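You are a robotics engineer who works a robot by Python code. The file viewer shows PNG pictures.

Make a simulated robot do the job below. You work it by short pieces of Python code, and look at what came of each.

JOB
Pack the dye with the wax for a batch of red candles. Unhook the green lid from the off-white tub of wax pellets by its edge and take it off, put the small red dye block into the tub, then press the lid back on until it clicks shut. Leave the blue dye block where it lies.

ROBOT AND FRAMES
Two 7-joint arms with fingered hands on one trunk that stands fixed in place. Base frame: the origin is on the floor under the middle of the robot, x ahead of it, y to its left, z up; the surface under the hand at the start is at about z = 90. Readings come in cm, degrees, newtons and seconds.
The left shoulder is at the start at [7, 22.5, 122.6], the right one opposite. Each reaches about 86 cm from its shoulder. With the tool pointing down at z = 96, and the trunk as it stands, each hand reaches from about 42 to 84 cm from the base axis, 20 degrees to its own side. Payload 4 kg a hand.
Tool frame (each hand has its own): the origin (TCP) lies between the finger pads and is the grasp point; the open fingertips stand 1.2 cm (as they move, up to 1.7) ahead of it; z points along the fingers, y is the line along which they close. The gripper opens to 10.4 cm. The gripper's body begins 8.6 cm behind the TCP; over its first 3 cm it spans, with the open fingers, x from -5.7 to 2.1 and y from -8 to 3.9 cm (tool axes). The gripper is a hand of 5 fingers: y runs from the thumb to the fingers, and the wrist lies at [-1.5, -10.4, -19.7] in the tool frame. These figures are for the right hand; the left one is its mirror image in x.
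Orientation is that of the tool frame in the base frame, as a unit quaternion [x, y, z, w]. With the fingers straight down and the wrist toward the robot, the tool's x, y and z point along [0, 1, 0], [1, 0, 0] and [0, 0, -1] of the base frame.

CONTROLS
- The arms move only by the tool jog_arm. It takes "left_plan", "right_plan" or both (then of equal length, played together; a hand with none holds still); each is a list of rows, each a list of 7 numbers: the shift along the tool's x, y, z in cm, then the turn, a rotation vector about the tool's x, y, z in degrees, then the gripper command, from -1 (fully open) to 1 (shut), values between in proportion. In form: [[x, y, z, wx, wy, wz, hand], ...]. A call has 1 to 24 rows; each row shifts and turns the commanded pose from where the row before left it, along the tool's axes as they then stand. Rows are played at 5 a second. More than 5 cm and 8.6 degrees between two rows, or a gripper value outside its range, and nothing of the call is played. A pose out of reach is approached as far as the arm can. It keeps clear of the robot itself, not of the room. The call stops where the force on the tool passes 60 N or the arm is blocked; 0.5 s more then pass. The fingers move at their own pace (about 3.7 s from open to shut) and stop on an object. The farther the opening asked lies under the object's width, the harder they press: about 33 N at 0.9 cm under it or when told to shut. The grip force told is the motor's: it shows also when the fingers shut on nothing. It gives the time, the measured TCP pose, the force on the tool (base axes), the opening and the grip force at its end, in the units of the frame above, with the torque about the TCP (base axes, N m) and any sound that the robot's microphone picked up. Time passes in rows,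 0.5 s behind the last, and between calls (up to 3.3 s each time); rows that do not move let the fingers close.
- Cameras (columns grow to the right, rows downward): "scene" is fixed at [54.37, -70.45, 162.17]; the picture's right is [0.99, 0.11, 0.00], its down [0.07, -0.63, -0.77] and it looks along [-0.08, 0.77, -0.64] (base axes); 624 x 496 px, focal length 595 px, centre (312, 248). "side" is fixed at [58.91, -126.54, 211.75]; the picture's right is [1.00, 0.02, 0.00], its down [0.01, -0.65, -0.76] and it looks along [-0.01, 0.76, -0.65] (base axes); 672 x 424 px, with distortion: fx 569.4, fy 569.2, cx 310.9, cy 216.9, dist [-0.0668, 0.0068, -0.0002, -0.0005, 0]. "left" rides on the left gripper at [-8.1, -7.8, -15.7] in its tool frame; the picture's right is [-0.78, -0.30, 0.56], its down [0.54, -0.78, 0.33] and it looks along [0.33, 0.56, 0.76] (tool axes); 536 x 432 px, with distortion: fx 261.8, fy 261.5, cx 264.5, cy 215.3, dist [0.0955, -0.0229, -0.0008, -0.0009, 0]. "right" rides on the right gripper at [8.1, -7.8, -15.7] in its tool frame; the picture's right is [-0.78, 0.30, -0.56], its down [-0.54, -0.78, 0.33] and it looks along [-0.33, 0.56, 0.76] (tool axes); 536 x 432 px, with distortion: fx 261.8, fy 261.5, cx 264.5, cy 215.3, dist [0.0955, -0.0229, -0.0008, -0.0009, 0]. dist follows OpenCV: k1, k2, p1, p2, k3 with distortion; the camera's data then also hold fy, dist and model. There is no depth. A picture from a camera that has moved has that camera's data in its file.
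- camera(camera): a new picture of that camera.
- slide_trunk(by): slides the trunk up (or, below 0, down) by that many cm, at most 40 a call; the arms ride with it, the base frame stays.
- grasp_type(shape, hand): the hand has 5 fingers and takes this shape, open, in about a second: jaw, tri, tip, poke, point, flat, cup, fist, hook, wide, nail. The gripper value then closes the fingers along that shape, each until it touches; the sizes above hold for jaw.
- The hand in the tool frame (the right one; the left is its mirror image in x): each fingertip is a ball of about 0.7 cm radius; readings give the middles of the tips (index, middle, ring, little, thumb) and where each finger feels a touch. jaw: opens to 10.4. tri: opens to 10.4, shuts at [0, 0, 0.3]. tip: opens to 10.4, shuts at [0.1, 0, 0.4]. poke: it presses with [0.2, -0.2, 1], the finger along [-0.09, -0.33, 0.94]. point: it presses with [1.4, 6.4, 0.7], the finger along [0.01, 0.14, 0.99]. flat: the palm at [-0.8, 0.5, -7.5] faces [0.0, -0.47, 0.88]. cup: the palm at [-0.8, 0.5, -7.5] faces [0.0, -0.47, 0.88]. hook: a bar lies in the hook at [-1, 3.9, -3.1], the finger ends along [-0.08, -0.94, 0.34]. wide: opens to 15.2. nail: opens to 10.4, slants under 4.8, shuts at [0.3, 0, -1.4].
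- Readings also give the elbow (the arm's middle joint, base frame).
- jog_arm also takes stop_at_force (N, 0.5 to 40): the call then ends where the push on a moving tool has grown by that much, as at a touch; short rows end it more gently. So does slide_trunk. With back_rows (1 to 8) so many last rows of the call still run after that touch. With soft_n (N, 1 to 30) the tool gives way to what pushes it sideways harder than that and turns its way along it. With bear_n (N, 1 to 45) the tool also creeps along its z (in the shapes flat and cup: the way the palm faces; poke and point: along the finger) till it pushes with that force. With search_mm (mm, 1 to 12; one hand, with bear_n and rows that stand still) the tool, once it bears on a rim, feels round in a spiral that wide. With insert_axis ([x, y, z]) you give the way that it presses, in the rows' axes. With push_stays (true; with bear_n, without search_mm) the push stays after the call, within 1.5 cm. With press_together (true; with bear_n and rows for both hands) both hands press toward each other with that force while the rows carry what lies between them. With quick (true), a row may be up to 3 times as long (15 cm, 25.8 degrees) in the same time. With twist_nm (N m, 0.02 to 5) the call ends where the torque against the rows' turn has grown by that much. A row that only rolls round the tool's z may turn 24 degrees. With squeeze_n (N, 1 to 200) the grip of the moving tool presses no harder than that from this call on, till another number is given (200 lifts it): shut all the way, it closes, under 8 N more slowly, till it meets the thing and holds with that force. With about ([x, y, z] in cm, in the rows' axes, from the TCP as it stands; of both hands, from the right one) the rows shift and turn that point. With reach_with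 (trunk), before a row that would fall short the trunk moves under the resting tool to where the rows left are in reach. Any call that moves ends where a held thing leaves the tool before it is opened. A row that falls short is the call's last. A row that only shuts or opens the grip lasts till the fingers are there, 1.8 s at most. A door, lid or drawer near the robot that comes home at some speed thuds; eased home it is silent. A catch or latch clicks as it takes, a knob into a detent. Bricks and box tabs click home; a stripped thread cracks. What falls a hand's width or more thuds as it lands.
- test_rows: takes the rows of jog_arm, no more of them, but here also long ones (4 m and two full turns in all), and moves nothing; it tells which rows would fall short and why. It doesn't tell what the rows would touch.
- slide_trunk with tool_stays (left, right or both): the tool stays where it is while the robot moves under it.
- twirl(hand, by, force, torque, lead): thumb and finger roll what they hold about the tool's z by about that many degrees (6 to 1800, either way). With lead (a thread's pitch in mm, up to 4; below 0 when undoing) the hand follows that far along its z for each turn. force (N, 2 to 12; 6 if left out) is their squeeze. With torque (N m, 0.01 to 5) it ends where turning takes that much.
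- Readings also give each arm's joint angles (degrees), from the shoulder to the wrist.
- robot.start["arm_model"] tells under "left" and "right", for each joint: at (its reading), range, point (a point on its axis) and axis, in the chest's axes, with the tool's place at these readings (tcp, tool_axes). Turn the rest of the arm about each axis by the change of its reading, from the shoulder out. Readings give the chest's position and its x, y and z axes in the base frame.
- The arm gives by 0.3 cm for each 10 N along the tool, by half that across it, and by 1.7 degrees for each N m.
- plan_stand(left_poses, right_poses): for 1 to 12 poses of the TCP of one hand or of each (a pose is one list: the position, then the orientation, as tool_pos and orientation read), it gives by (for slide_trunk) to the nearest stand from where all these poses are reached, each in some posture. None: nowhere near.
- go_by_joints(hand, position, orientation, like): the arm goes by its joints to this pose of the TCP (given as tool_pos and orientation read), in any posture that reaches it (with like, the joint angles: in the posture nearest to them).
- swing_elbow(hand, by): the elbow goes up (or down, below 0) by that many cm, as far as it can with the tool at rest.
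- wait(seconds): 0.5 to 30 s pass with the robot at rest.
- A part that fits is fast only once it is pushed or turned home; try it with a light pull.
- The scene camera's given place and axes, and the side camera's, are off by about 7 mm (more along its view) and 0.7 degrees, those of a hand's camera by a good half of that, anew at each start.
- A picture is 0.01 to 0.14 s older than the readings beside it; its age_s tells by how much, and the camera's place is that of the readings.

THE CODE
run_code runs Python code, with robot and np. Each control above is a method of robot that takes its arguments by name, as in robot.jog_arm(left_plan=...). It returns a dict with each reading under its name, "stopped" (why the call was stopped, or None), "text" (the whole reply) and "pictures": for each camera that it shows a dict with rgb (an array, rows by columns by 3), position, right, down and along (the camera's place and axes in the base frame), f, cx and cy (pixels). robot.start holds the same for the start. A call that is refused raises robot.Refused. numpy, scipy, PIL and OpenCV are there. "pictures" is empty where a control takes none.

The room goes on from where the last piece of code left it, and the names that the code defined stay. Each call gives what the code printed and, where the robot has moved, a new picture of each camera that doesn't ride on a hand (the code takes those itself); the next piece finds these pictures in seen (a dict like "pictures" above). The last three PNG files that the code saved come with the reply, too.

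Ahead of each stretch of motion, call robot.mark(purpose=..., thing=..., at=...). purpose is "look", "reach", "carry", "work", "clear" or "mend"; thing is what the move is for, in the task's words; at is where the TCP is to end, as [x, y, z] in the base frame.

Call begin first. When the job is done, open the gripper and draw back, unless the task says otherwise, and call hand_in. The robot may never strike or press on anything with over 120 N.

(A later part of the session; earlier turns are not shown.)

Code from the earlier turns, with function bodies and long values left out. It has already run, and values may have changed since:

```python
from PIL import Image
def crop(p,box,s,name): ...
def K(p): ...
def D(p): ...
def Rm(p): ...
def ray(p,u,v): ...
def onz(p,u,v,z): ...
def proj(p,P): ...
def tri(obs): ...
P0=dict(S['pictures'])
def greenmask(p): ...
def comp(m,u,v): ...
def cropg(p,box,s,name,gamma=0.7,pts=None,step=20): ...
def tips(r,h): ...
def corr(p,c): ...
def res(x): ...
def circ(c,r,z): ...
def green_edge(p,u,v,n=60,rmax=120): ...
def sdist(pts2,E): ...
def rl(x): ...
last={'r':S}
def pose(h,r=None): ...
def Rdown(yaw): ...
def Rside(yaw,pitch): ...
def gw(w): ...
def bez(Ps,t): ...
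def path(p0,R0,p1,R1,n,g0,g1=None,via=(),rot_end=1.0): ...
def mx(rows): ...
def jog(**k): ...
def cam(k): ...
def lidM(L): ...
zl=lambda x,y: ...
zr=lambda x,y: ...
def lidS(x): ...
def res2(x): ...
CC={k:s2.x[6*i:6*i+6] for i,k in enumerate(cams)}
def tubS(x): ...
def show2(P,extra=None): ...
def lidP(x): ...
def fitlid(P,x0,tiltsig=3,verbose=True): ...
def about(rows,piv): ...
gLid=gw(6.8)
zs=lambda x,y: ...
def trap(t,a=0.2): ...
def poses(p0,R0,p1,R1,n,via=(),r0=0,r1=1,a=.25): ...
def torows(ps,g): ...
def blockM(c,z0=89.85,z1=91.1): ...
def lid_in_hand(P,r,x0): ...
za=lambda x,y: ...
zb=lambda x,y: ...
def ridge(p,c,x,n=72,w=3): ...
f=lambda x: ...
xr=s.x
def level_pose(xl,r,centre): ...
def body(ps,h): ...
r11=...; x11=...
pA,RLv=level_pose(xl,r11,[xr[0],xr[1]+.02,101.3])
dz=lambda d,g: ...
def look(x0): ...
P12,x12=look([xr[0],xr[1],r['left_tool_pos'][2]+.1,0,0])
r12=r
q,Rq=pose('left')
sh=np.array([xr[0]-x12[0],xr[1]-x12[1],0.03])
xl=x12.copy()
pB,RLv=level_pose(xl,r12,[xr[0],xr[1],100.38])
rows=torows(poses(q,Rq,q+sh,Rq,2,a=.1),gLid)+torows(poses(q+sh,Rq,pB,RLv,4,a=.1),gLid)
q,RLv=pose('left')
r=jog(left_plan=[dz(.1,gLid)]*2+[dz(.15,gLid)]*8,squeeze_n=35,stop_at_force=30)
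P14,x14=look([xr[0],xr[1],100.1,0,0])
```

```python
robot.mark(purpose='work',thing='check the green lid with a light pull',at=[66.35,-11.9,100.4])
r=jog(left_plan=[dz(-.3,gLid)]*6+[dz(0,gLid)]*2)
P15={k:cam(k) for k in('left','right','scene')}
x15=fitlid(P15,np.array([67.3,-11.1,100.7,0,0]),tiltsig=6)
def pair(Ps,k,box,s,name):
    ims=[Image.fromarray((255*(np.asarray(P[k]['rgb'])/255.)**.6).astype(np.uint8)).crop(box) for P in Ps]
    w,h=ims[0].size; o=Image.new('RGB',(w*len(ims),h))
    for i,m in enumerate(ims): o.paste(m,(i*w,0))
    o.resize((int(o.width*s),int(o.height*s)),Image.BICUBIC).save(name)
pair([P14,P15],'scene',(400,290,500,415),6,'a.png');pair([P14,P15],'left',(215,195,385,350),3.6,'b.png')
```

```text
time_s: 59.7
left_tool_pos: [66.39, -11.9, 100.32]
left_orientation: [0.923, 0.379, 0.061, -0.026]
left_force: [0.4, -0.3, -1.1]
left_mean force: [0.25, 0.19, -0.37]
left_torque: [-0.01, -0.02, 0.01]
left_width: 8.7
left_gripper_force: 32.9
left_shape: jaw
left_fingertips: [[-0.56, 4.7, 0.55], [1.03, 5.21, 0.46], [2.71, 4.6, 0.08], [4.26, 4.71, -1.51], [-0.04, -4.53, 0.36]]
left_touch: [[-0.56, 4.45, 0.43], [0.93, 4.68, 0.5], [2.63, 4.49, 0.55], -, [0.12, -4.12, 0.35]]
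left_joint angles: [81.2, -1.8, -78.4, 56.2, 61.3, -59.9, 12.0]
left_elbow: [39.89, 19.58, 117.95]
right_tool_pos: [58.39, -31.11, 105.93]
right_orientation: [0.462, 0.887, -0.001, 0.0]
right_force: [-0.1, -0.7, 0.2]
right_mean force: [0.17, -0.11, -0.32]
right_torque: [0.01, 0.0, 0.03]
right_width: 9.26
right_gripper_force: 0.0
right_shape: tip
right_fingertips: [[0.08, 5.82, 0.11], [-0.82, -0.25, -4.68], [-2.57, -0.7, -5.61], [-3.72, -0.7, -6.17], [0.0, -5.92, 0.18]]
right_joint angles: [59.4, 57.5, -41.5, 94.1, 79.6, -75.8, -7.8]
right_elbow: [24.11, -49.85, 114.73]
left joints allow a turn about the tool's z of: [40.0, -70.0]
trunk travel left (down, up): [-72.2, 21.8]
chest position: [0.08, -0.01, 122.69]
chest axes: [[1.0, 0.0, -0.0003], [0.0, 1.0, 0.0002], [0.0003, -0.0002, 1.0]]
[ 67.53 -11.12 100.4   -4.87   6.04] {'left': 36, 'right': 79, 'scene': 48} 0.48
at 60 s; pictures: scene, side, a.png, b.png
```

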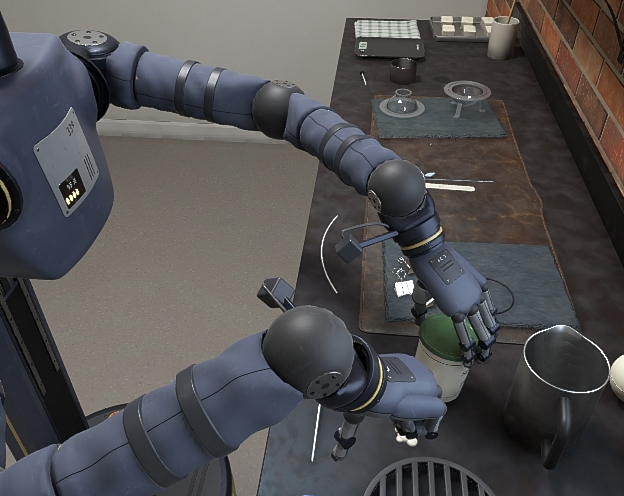

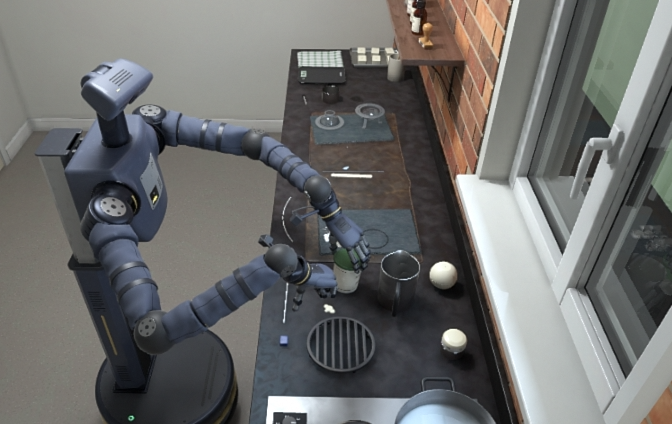

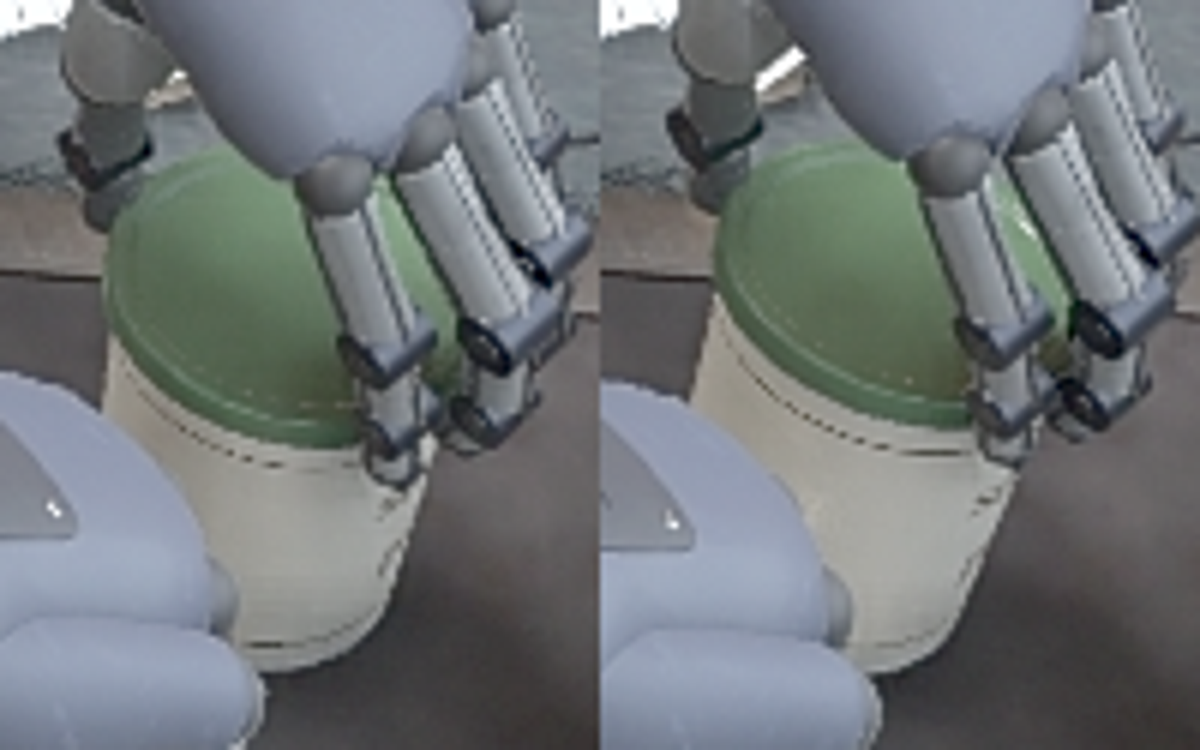

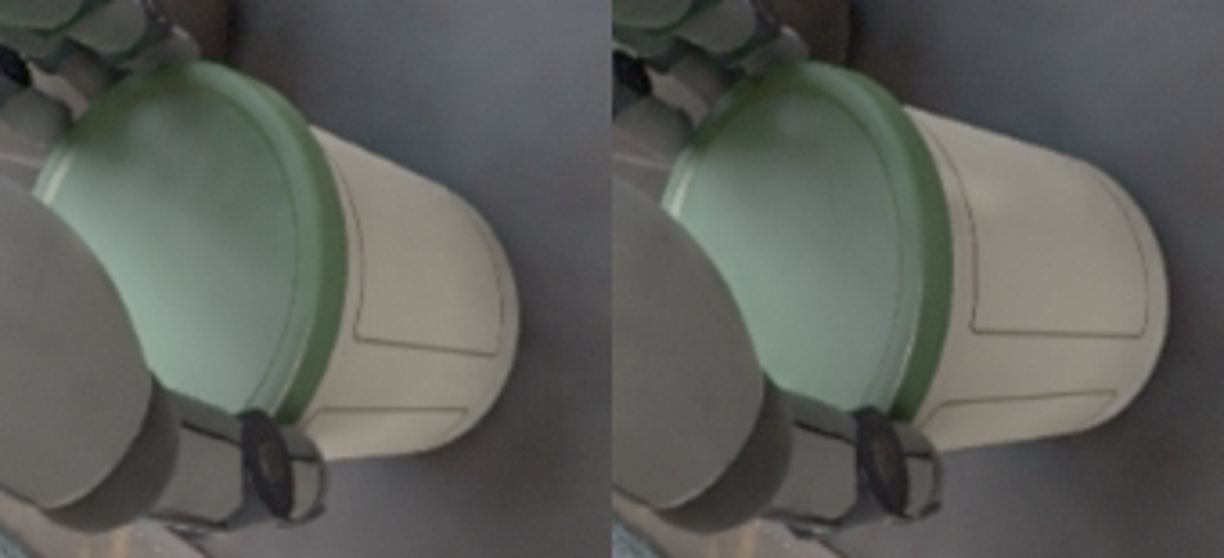

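```python
q,Rq=pose('left')
pC,RLv=level_pose(x15,last['r'],[67.1,-11.3,100.3])
rows=torows(poses(q,Rq,pC,RLv,5,a=.2),gLid)+[dz(.15,gLid)]*4
robot.mark(purpose='carry',thing='closed tub back onto the counter',at=[float(v) for v in pC-[0,0,.3]])
r=jog(left_plan=rows,stop_at_force=6)
P16,x16=look([67.1,-11.3,100.1,0,0])
```

```text
time_s: 62.4
left_tool_pos: [65.92, -12.07, 99.77]
left_orientation: [0.917, 0.376, 0.13, -0.043]
left_force: [-0.5, -0.8, 1.6]
left_torque: [-0.04, -0.08, 0.0]
left_width: 8.44
left_gripper_force: 32.9
left_shape: jaw
left_fingertips: [[-0.61, 4.78, 0.42], [1.03, 5.21, 0.46], [2.66, 4.63, 0.02], [4.26, 4.71, -1.51], [0.23, -4.44, 0.43]]
left_touch: [[-0.61, 4.34, 0.36], [1.02, 4.78, 0.5], [2.61, 4.61, 0.46], -, [0.25, -4.05, 0.37]]
left_joint angles: [81.4, -1.5, -82.7, 61.8, 52.5, -60.5, 18.5]
left_elbow: [39.4, 19.56, 118.14]
right_tool_pos: [58.34, -31.13, 105.93]
right_orientation: [0.462, 0.887, -0.001, 0.0]
right_force: [-0.4, -0.4, 0.0]
right_torque: [-0.01, 0.0, 0.0]
right_width: 9.26
right_gripper_force: 0.1
right_shape: tip
right_fingertips: [[0.08, 5.82, 0.11], [-0.82, -0.25, -4.68], [-2.57, -0.7, -5.61], [-3.72, -0.7, -6.17], [0.0, -5.92, 0.18]]
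right_joint angles: [59.4, 57.5, -41.5, 94.2, 79.6, -75.7, -7.9]
right_elbow: [24.11, -49.85, 114.73]
left joints allow a turn about the tool's z of: [50.0, -60.0]
trunk travel left (down, up): [-72.2, 21.8]
chest position: [0.03, -0.02, 122.7]
chest axes: [[1.0, -0.0001, 0.0001], [0.0001, 1.0, 0.0002], [-0.0001, -0.0002, 1.0]]
Traceback (most recent call last):
  File "code29", line 7, in <module>
    P16,x16=look([67.1,-11.3,100.1,0,0])
            ~~~~^^^^^^^^^^^^^^^^^^^^^^^^
  File "code25", line 11, in look
    x=fitlid(P,np.array(x0,float),tiltsig=6)
  File "code12", line 10, in fitlid
    Ek={k:E[k][np.abs(sdist(proj(C[k],lidP(x)),E[k]))<thr] for k in E}
                      ~~~~~^^^^^^^^^^^^^^^^^^^^^^^^^
  File "code6", line 19, in sdist
    h=ConvexHull(pts2).equations; return (E@h[:,:2].T+h[:,2]).max(1)
                                          ~^~~~~~~~~~
ValueError: matmul: Input operand 1 has a mismatch in its core dimension 0, with gufunc signature (n?,k),(k,m?)->(n?,m?) (size 2 is different from 0)
at 63 s; pictures: scene, side
```

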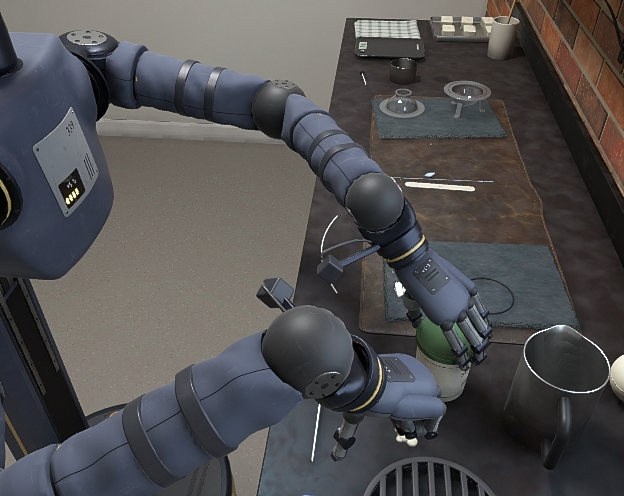

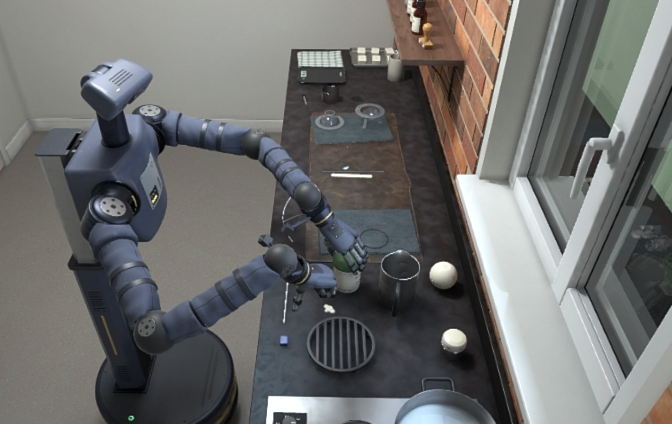

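```python
P16={k:cam(k) for k in('left','right','scene')}
x16=fitlid({k:P16[k] for k in('left','right')},np.array([67.1,-11.3,100.1,0,0]),tiltsig=6)
pair([P14,P16],'scene',(400,290,500,415),6,'a.png');pair([P14,P16],'right',(135,30,255,165),5,'b.png')
```

```text
[ 67.19 -11.13  99.88   0.76  -1.08] {'left': 45, 'right': 85} 0.68
at 65 s; pictures: a.png, b.png
```

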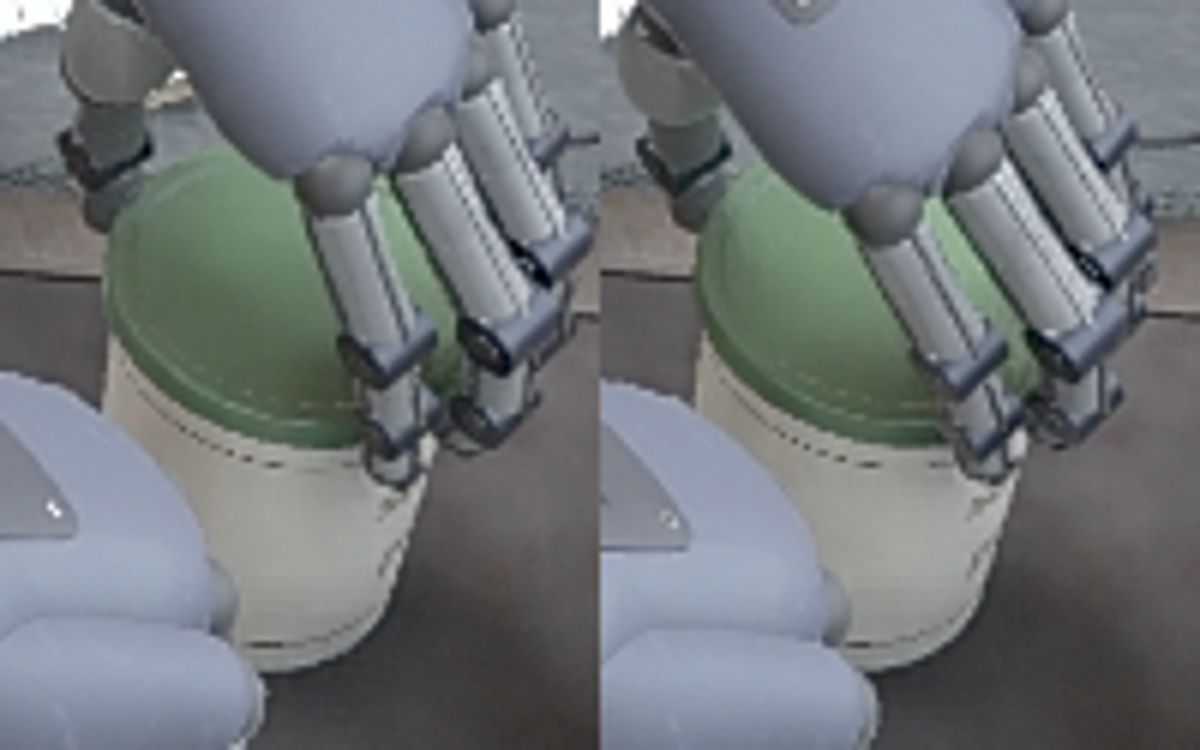

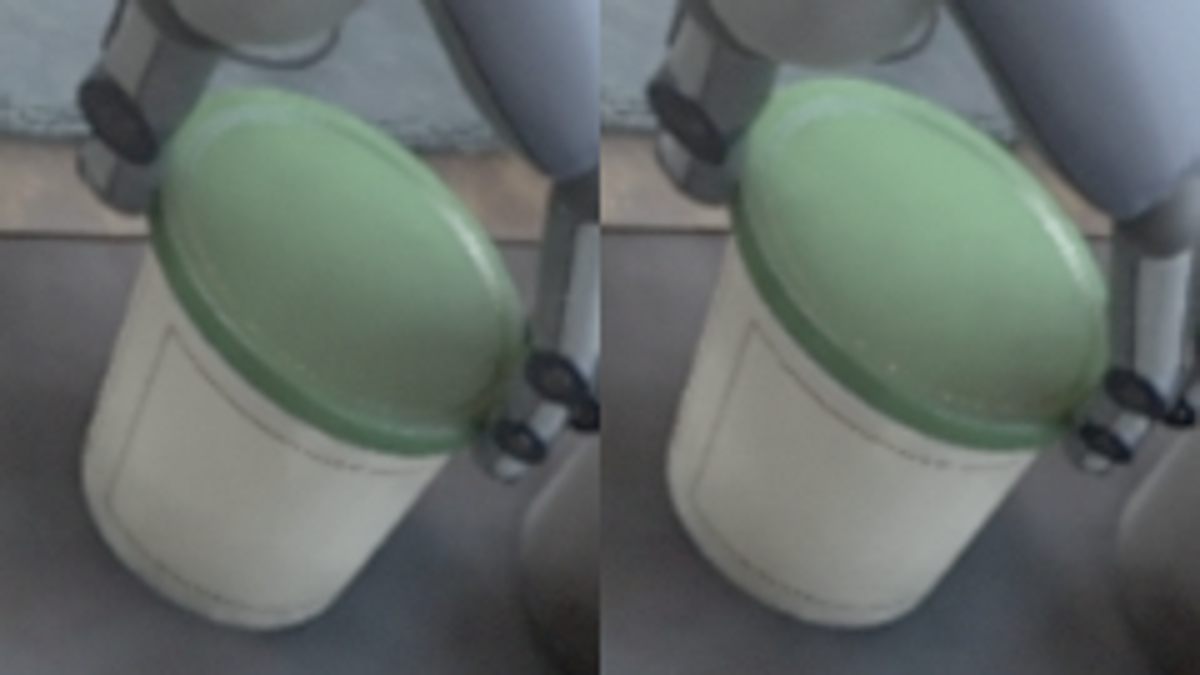

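```python
q,Rq=pose('left'); endL=np.array([60,6,116.])
robot.mark(purpose='clear',thing='green lid',at=[float(v) for v in endL])
r=jog(left_plan=[[0,0,0,0,0,0,-1]])
if r['left_width']>9.6 and not r.get('left_touch'):
    rows=torows(poses(q,Rq,endL,Rdown(-35),13,via=[q+[0,0,12]],r0=.25,a=.35),-1); print(mx(rows))
    r=jog(left_plan=rows)
P17={k:cam(k) for k in('left','right','scene','side')}
pair([P0,P17],'scene',(400,290,500,415),6,'a.png');pair([P0,P17],'side',(250,185,480,385),2.8,'b.png')
cropg(P17['left'],(0,0,536,432),2,'c.png',step=40)
x17=fitlid(P17,np.array([67.15,-11.2,100.05,0,0]),tiltsig=6)
x00=fitlid(P0,np.array([66.9,-11.,100.05,0,0]),tiltsig=6)
```

```text
time_s: 66.7
left_tool_pos: [65.93, -11.93, 99.74]
left_orientation: [0.916, 0.377, 0.129, -0.043]
left_force: [-0.8, -0.1, 0.9]
left_mean force: [-0.33, 0.0, 1.39]
left_torque: [0.0, -0.01, 0.0]
left_width: 9.76
left_gripper_force: 0.2
left_shape: jaw
left_fingertips: [[-0.61, 5.71, 0.33], [1.14, 5.95, 0.38], [2.72, 5.97, -0.05], [4.35, 5.72, -1.94], [0.01, -5.88, 0.16]]
left_joint angles: [81.4, -1.6, -82.7, 61.7, 52.6, -60.6, 18.4]
left_elbow: [39.39, 19.51, 118.27]
right_tool_pos: [58.37, -31.13, 105.92]
right_orientation: [0.462, 0.887, -0.001, 0.0]
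right_force: [-0.1, 0.4, 0.3]
right_mean force: [-0.11, -0.13, 0.03]
right_torque: [-0.02, -0.04, 0.0]
right_width: 9.26
right_gripper_force: 0.1
right_shape: tip
right_fingertips: [[0.08, 5.82, 0.11], [-0.82, -0.25, -4.68], [-2.57, -0.7, -5.61], [-3.72, -0.7, -6.17], [0.0, -5.92, 0.18]]
right_joint angles: [59.4, 57.5, -41.5, 94.1, 79.6, -75.8, -7.9]
right_elbow: [24.11, -49.85, 114.73]
left joints allow a turn about the tool's z of: [50.0, -60.0]
trunk travel left (down, up): [-72.2, 21.8]
chest position: [0.06, -0.01, 122.69]
chest axes: [[1.0, 0.0, -0.0002], [0.0, 1.0, 0.0002], [0.0002, -0.0002, 1.0]]
(np.float64(3.51), np.float64(2.2))
time_s: 69.6
left_tool_pos: [59.96, 6.06, 115.69]
left_orientation: [0.886, 0.464, -0.002, 0.0]
left_force: [-0.2, -0.4, -0.1]
left_torque: [0.01, 0.02, -0.01]
left_width: 9.76
left_gripper_force: 0.1
left_shape: jaw
left_fingertips: [[-0.61, 5.71, 0.33], [1.14, 5.95, 0.38], [2.82, 5.88, -0.03], [4.35, 5.72, -1.94], [0.01, -5.88, 0.16]]
left_joint angles: [89.4, 29.4, -66.5, 90.2, 74.3, -79.5, 24.1]
left_elbow: [36.27, 37.18, 123.3]
right_tool_pos: [58.36, -31.11, 105.92]
right_orientation: [0.462, 0.887, -0.001, 0.0]
right_force: [0.6, 0.0, -1.3]
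right_torque: [0.0, 0.0, -0.01]
right_width: 9.26
right_gripper_force: 0.1
right_shape: tip
right_fingertips: [[0.08, 5.82, 0.11], [-0.82, -0.25, -4.68], [-2.57, -0.7, -5.61], [-3.72, -0.7, -6.17], [0.0, -5.92, 0.18]]
right_joint angles: [59.3, 57.5, -41.5, 94.2, 79.6, -75.6, -7.9]
right_elbow: [23.95, -49.48, 114.35]
left joints allow a turn about the tool's z of: [100.0, -140.0]
trunk travel left (down, up): [-72.2, 21.8]
chest position: [0.06, -0.02, 122.86]
chest axes: [[1.0, 0.0, -0.0001], [0.0, 1.0, 0.0], [0.0001, 0.0, 1.0]]
[ 67.47 -10.89 100.12  -0.52  -0.41] {'left': 90, 'right': 90, 'scene': 90, 'side': 90} 0.32
[ 66.86 -11.04 100.14  -0.55  -0.12] {'scene': 90, 'right': 87, 'left': 90, 'side': 90} 0.27
at 70 s; pictures: scene, side, a.png, b.png, c.png
```

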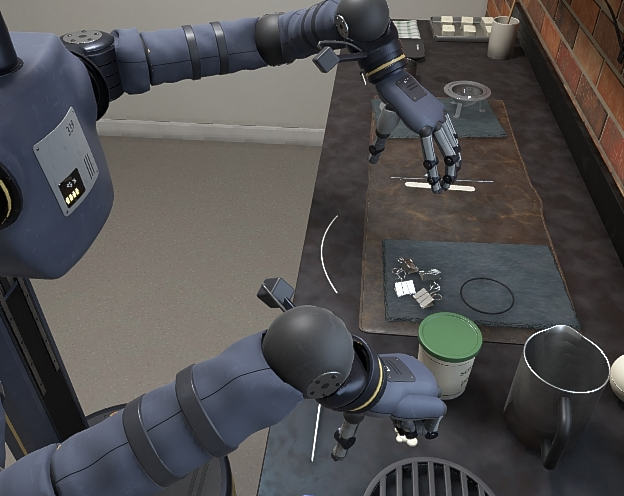

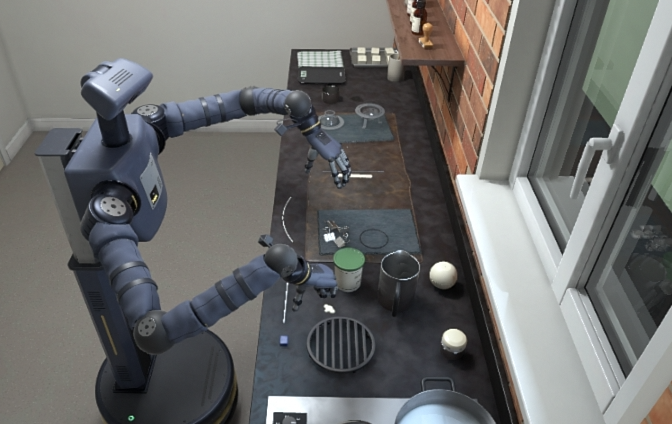

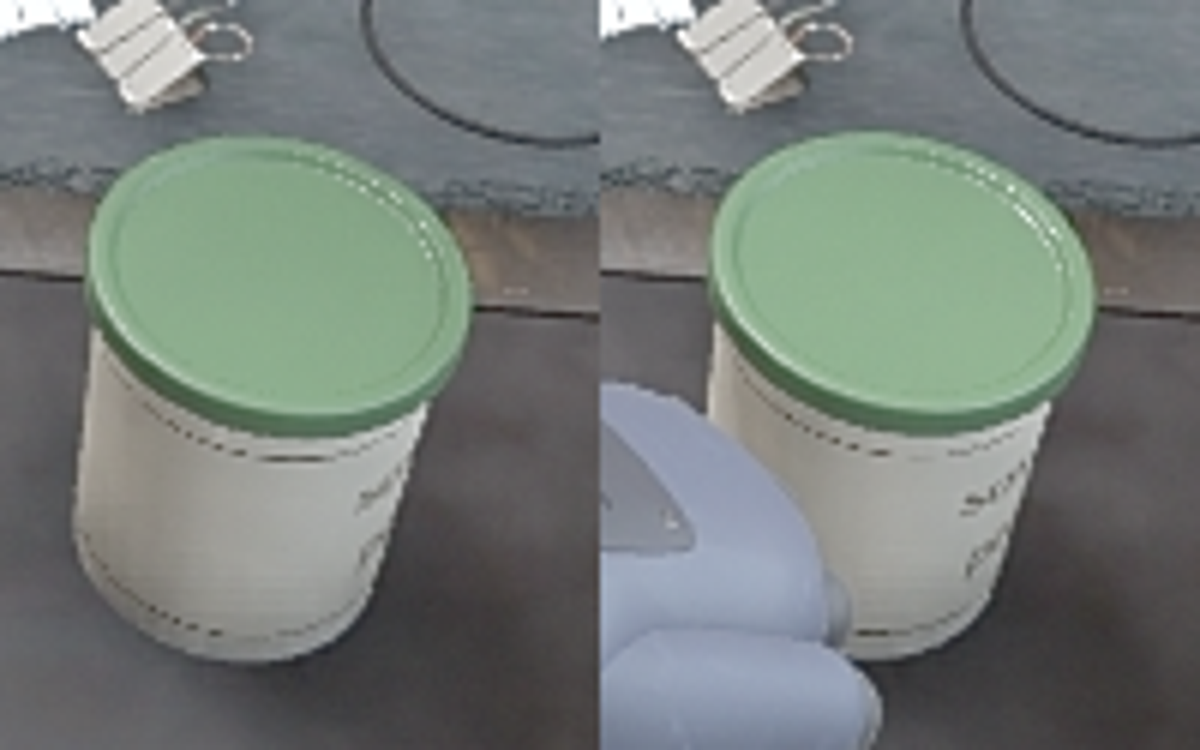

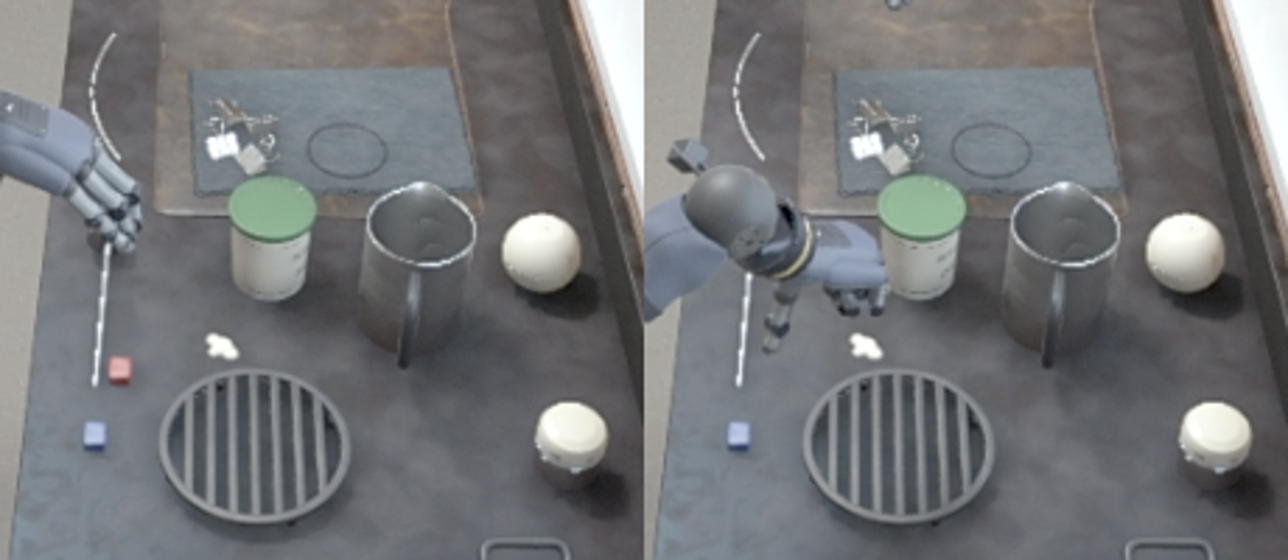

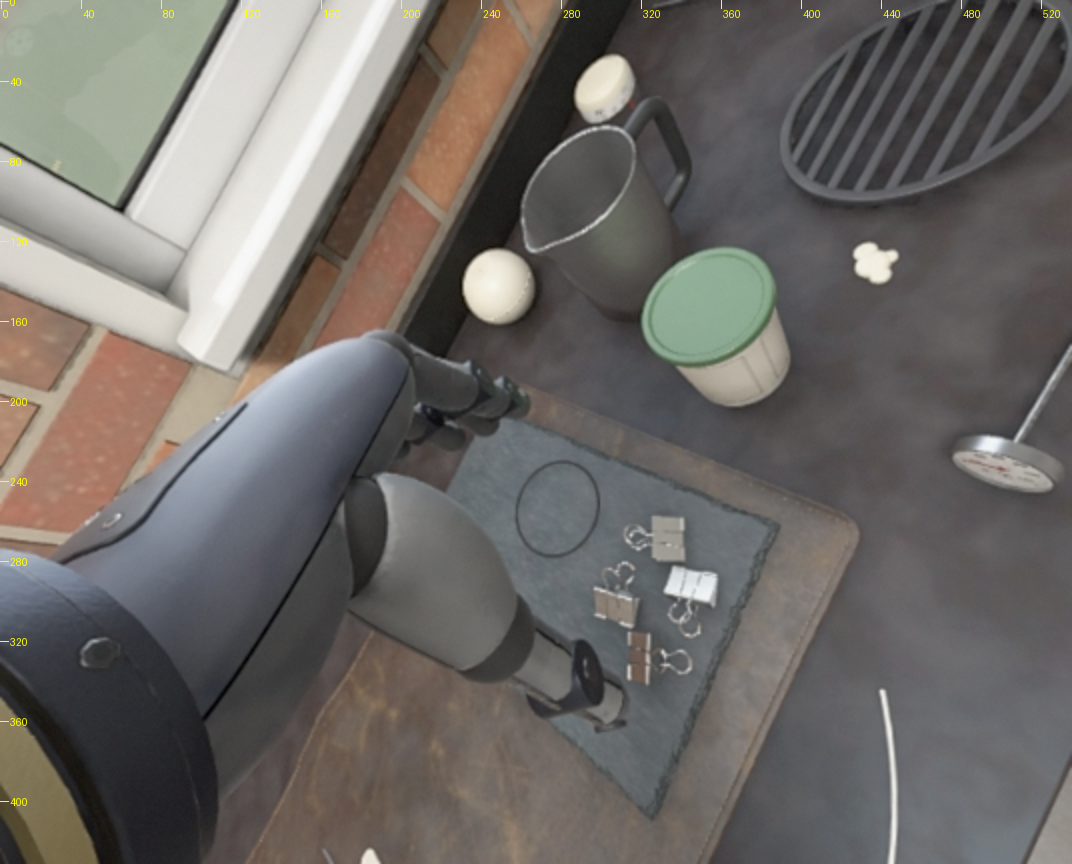

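Request:
hand_in()

```text
Handed in.
```

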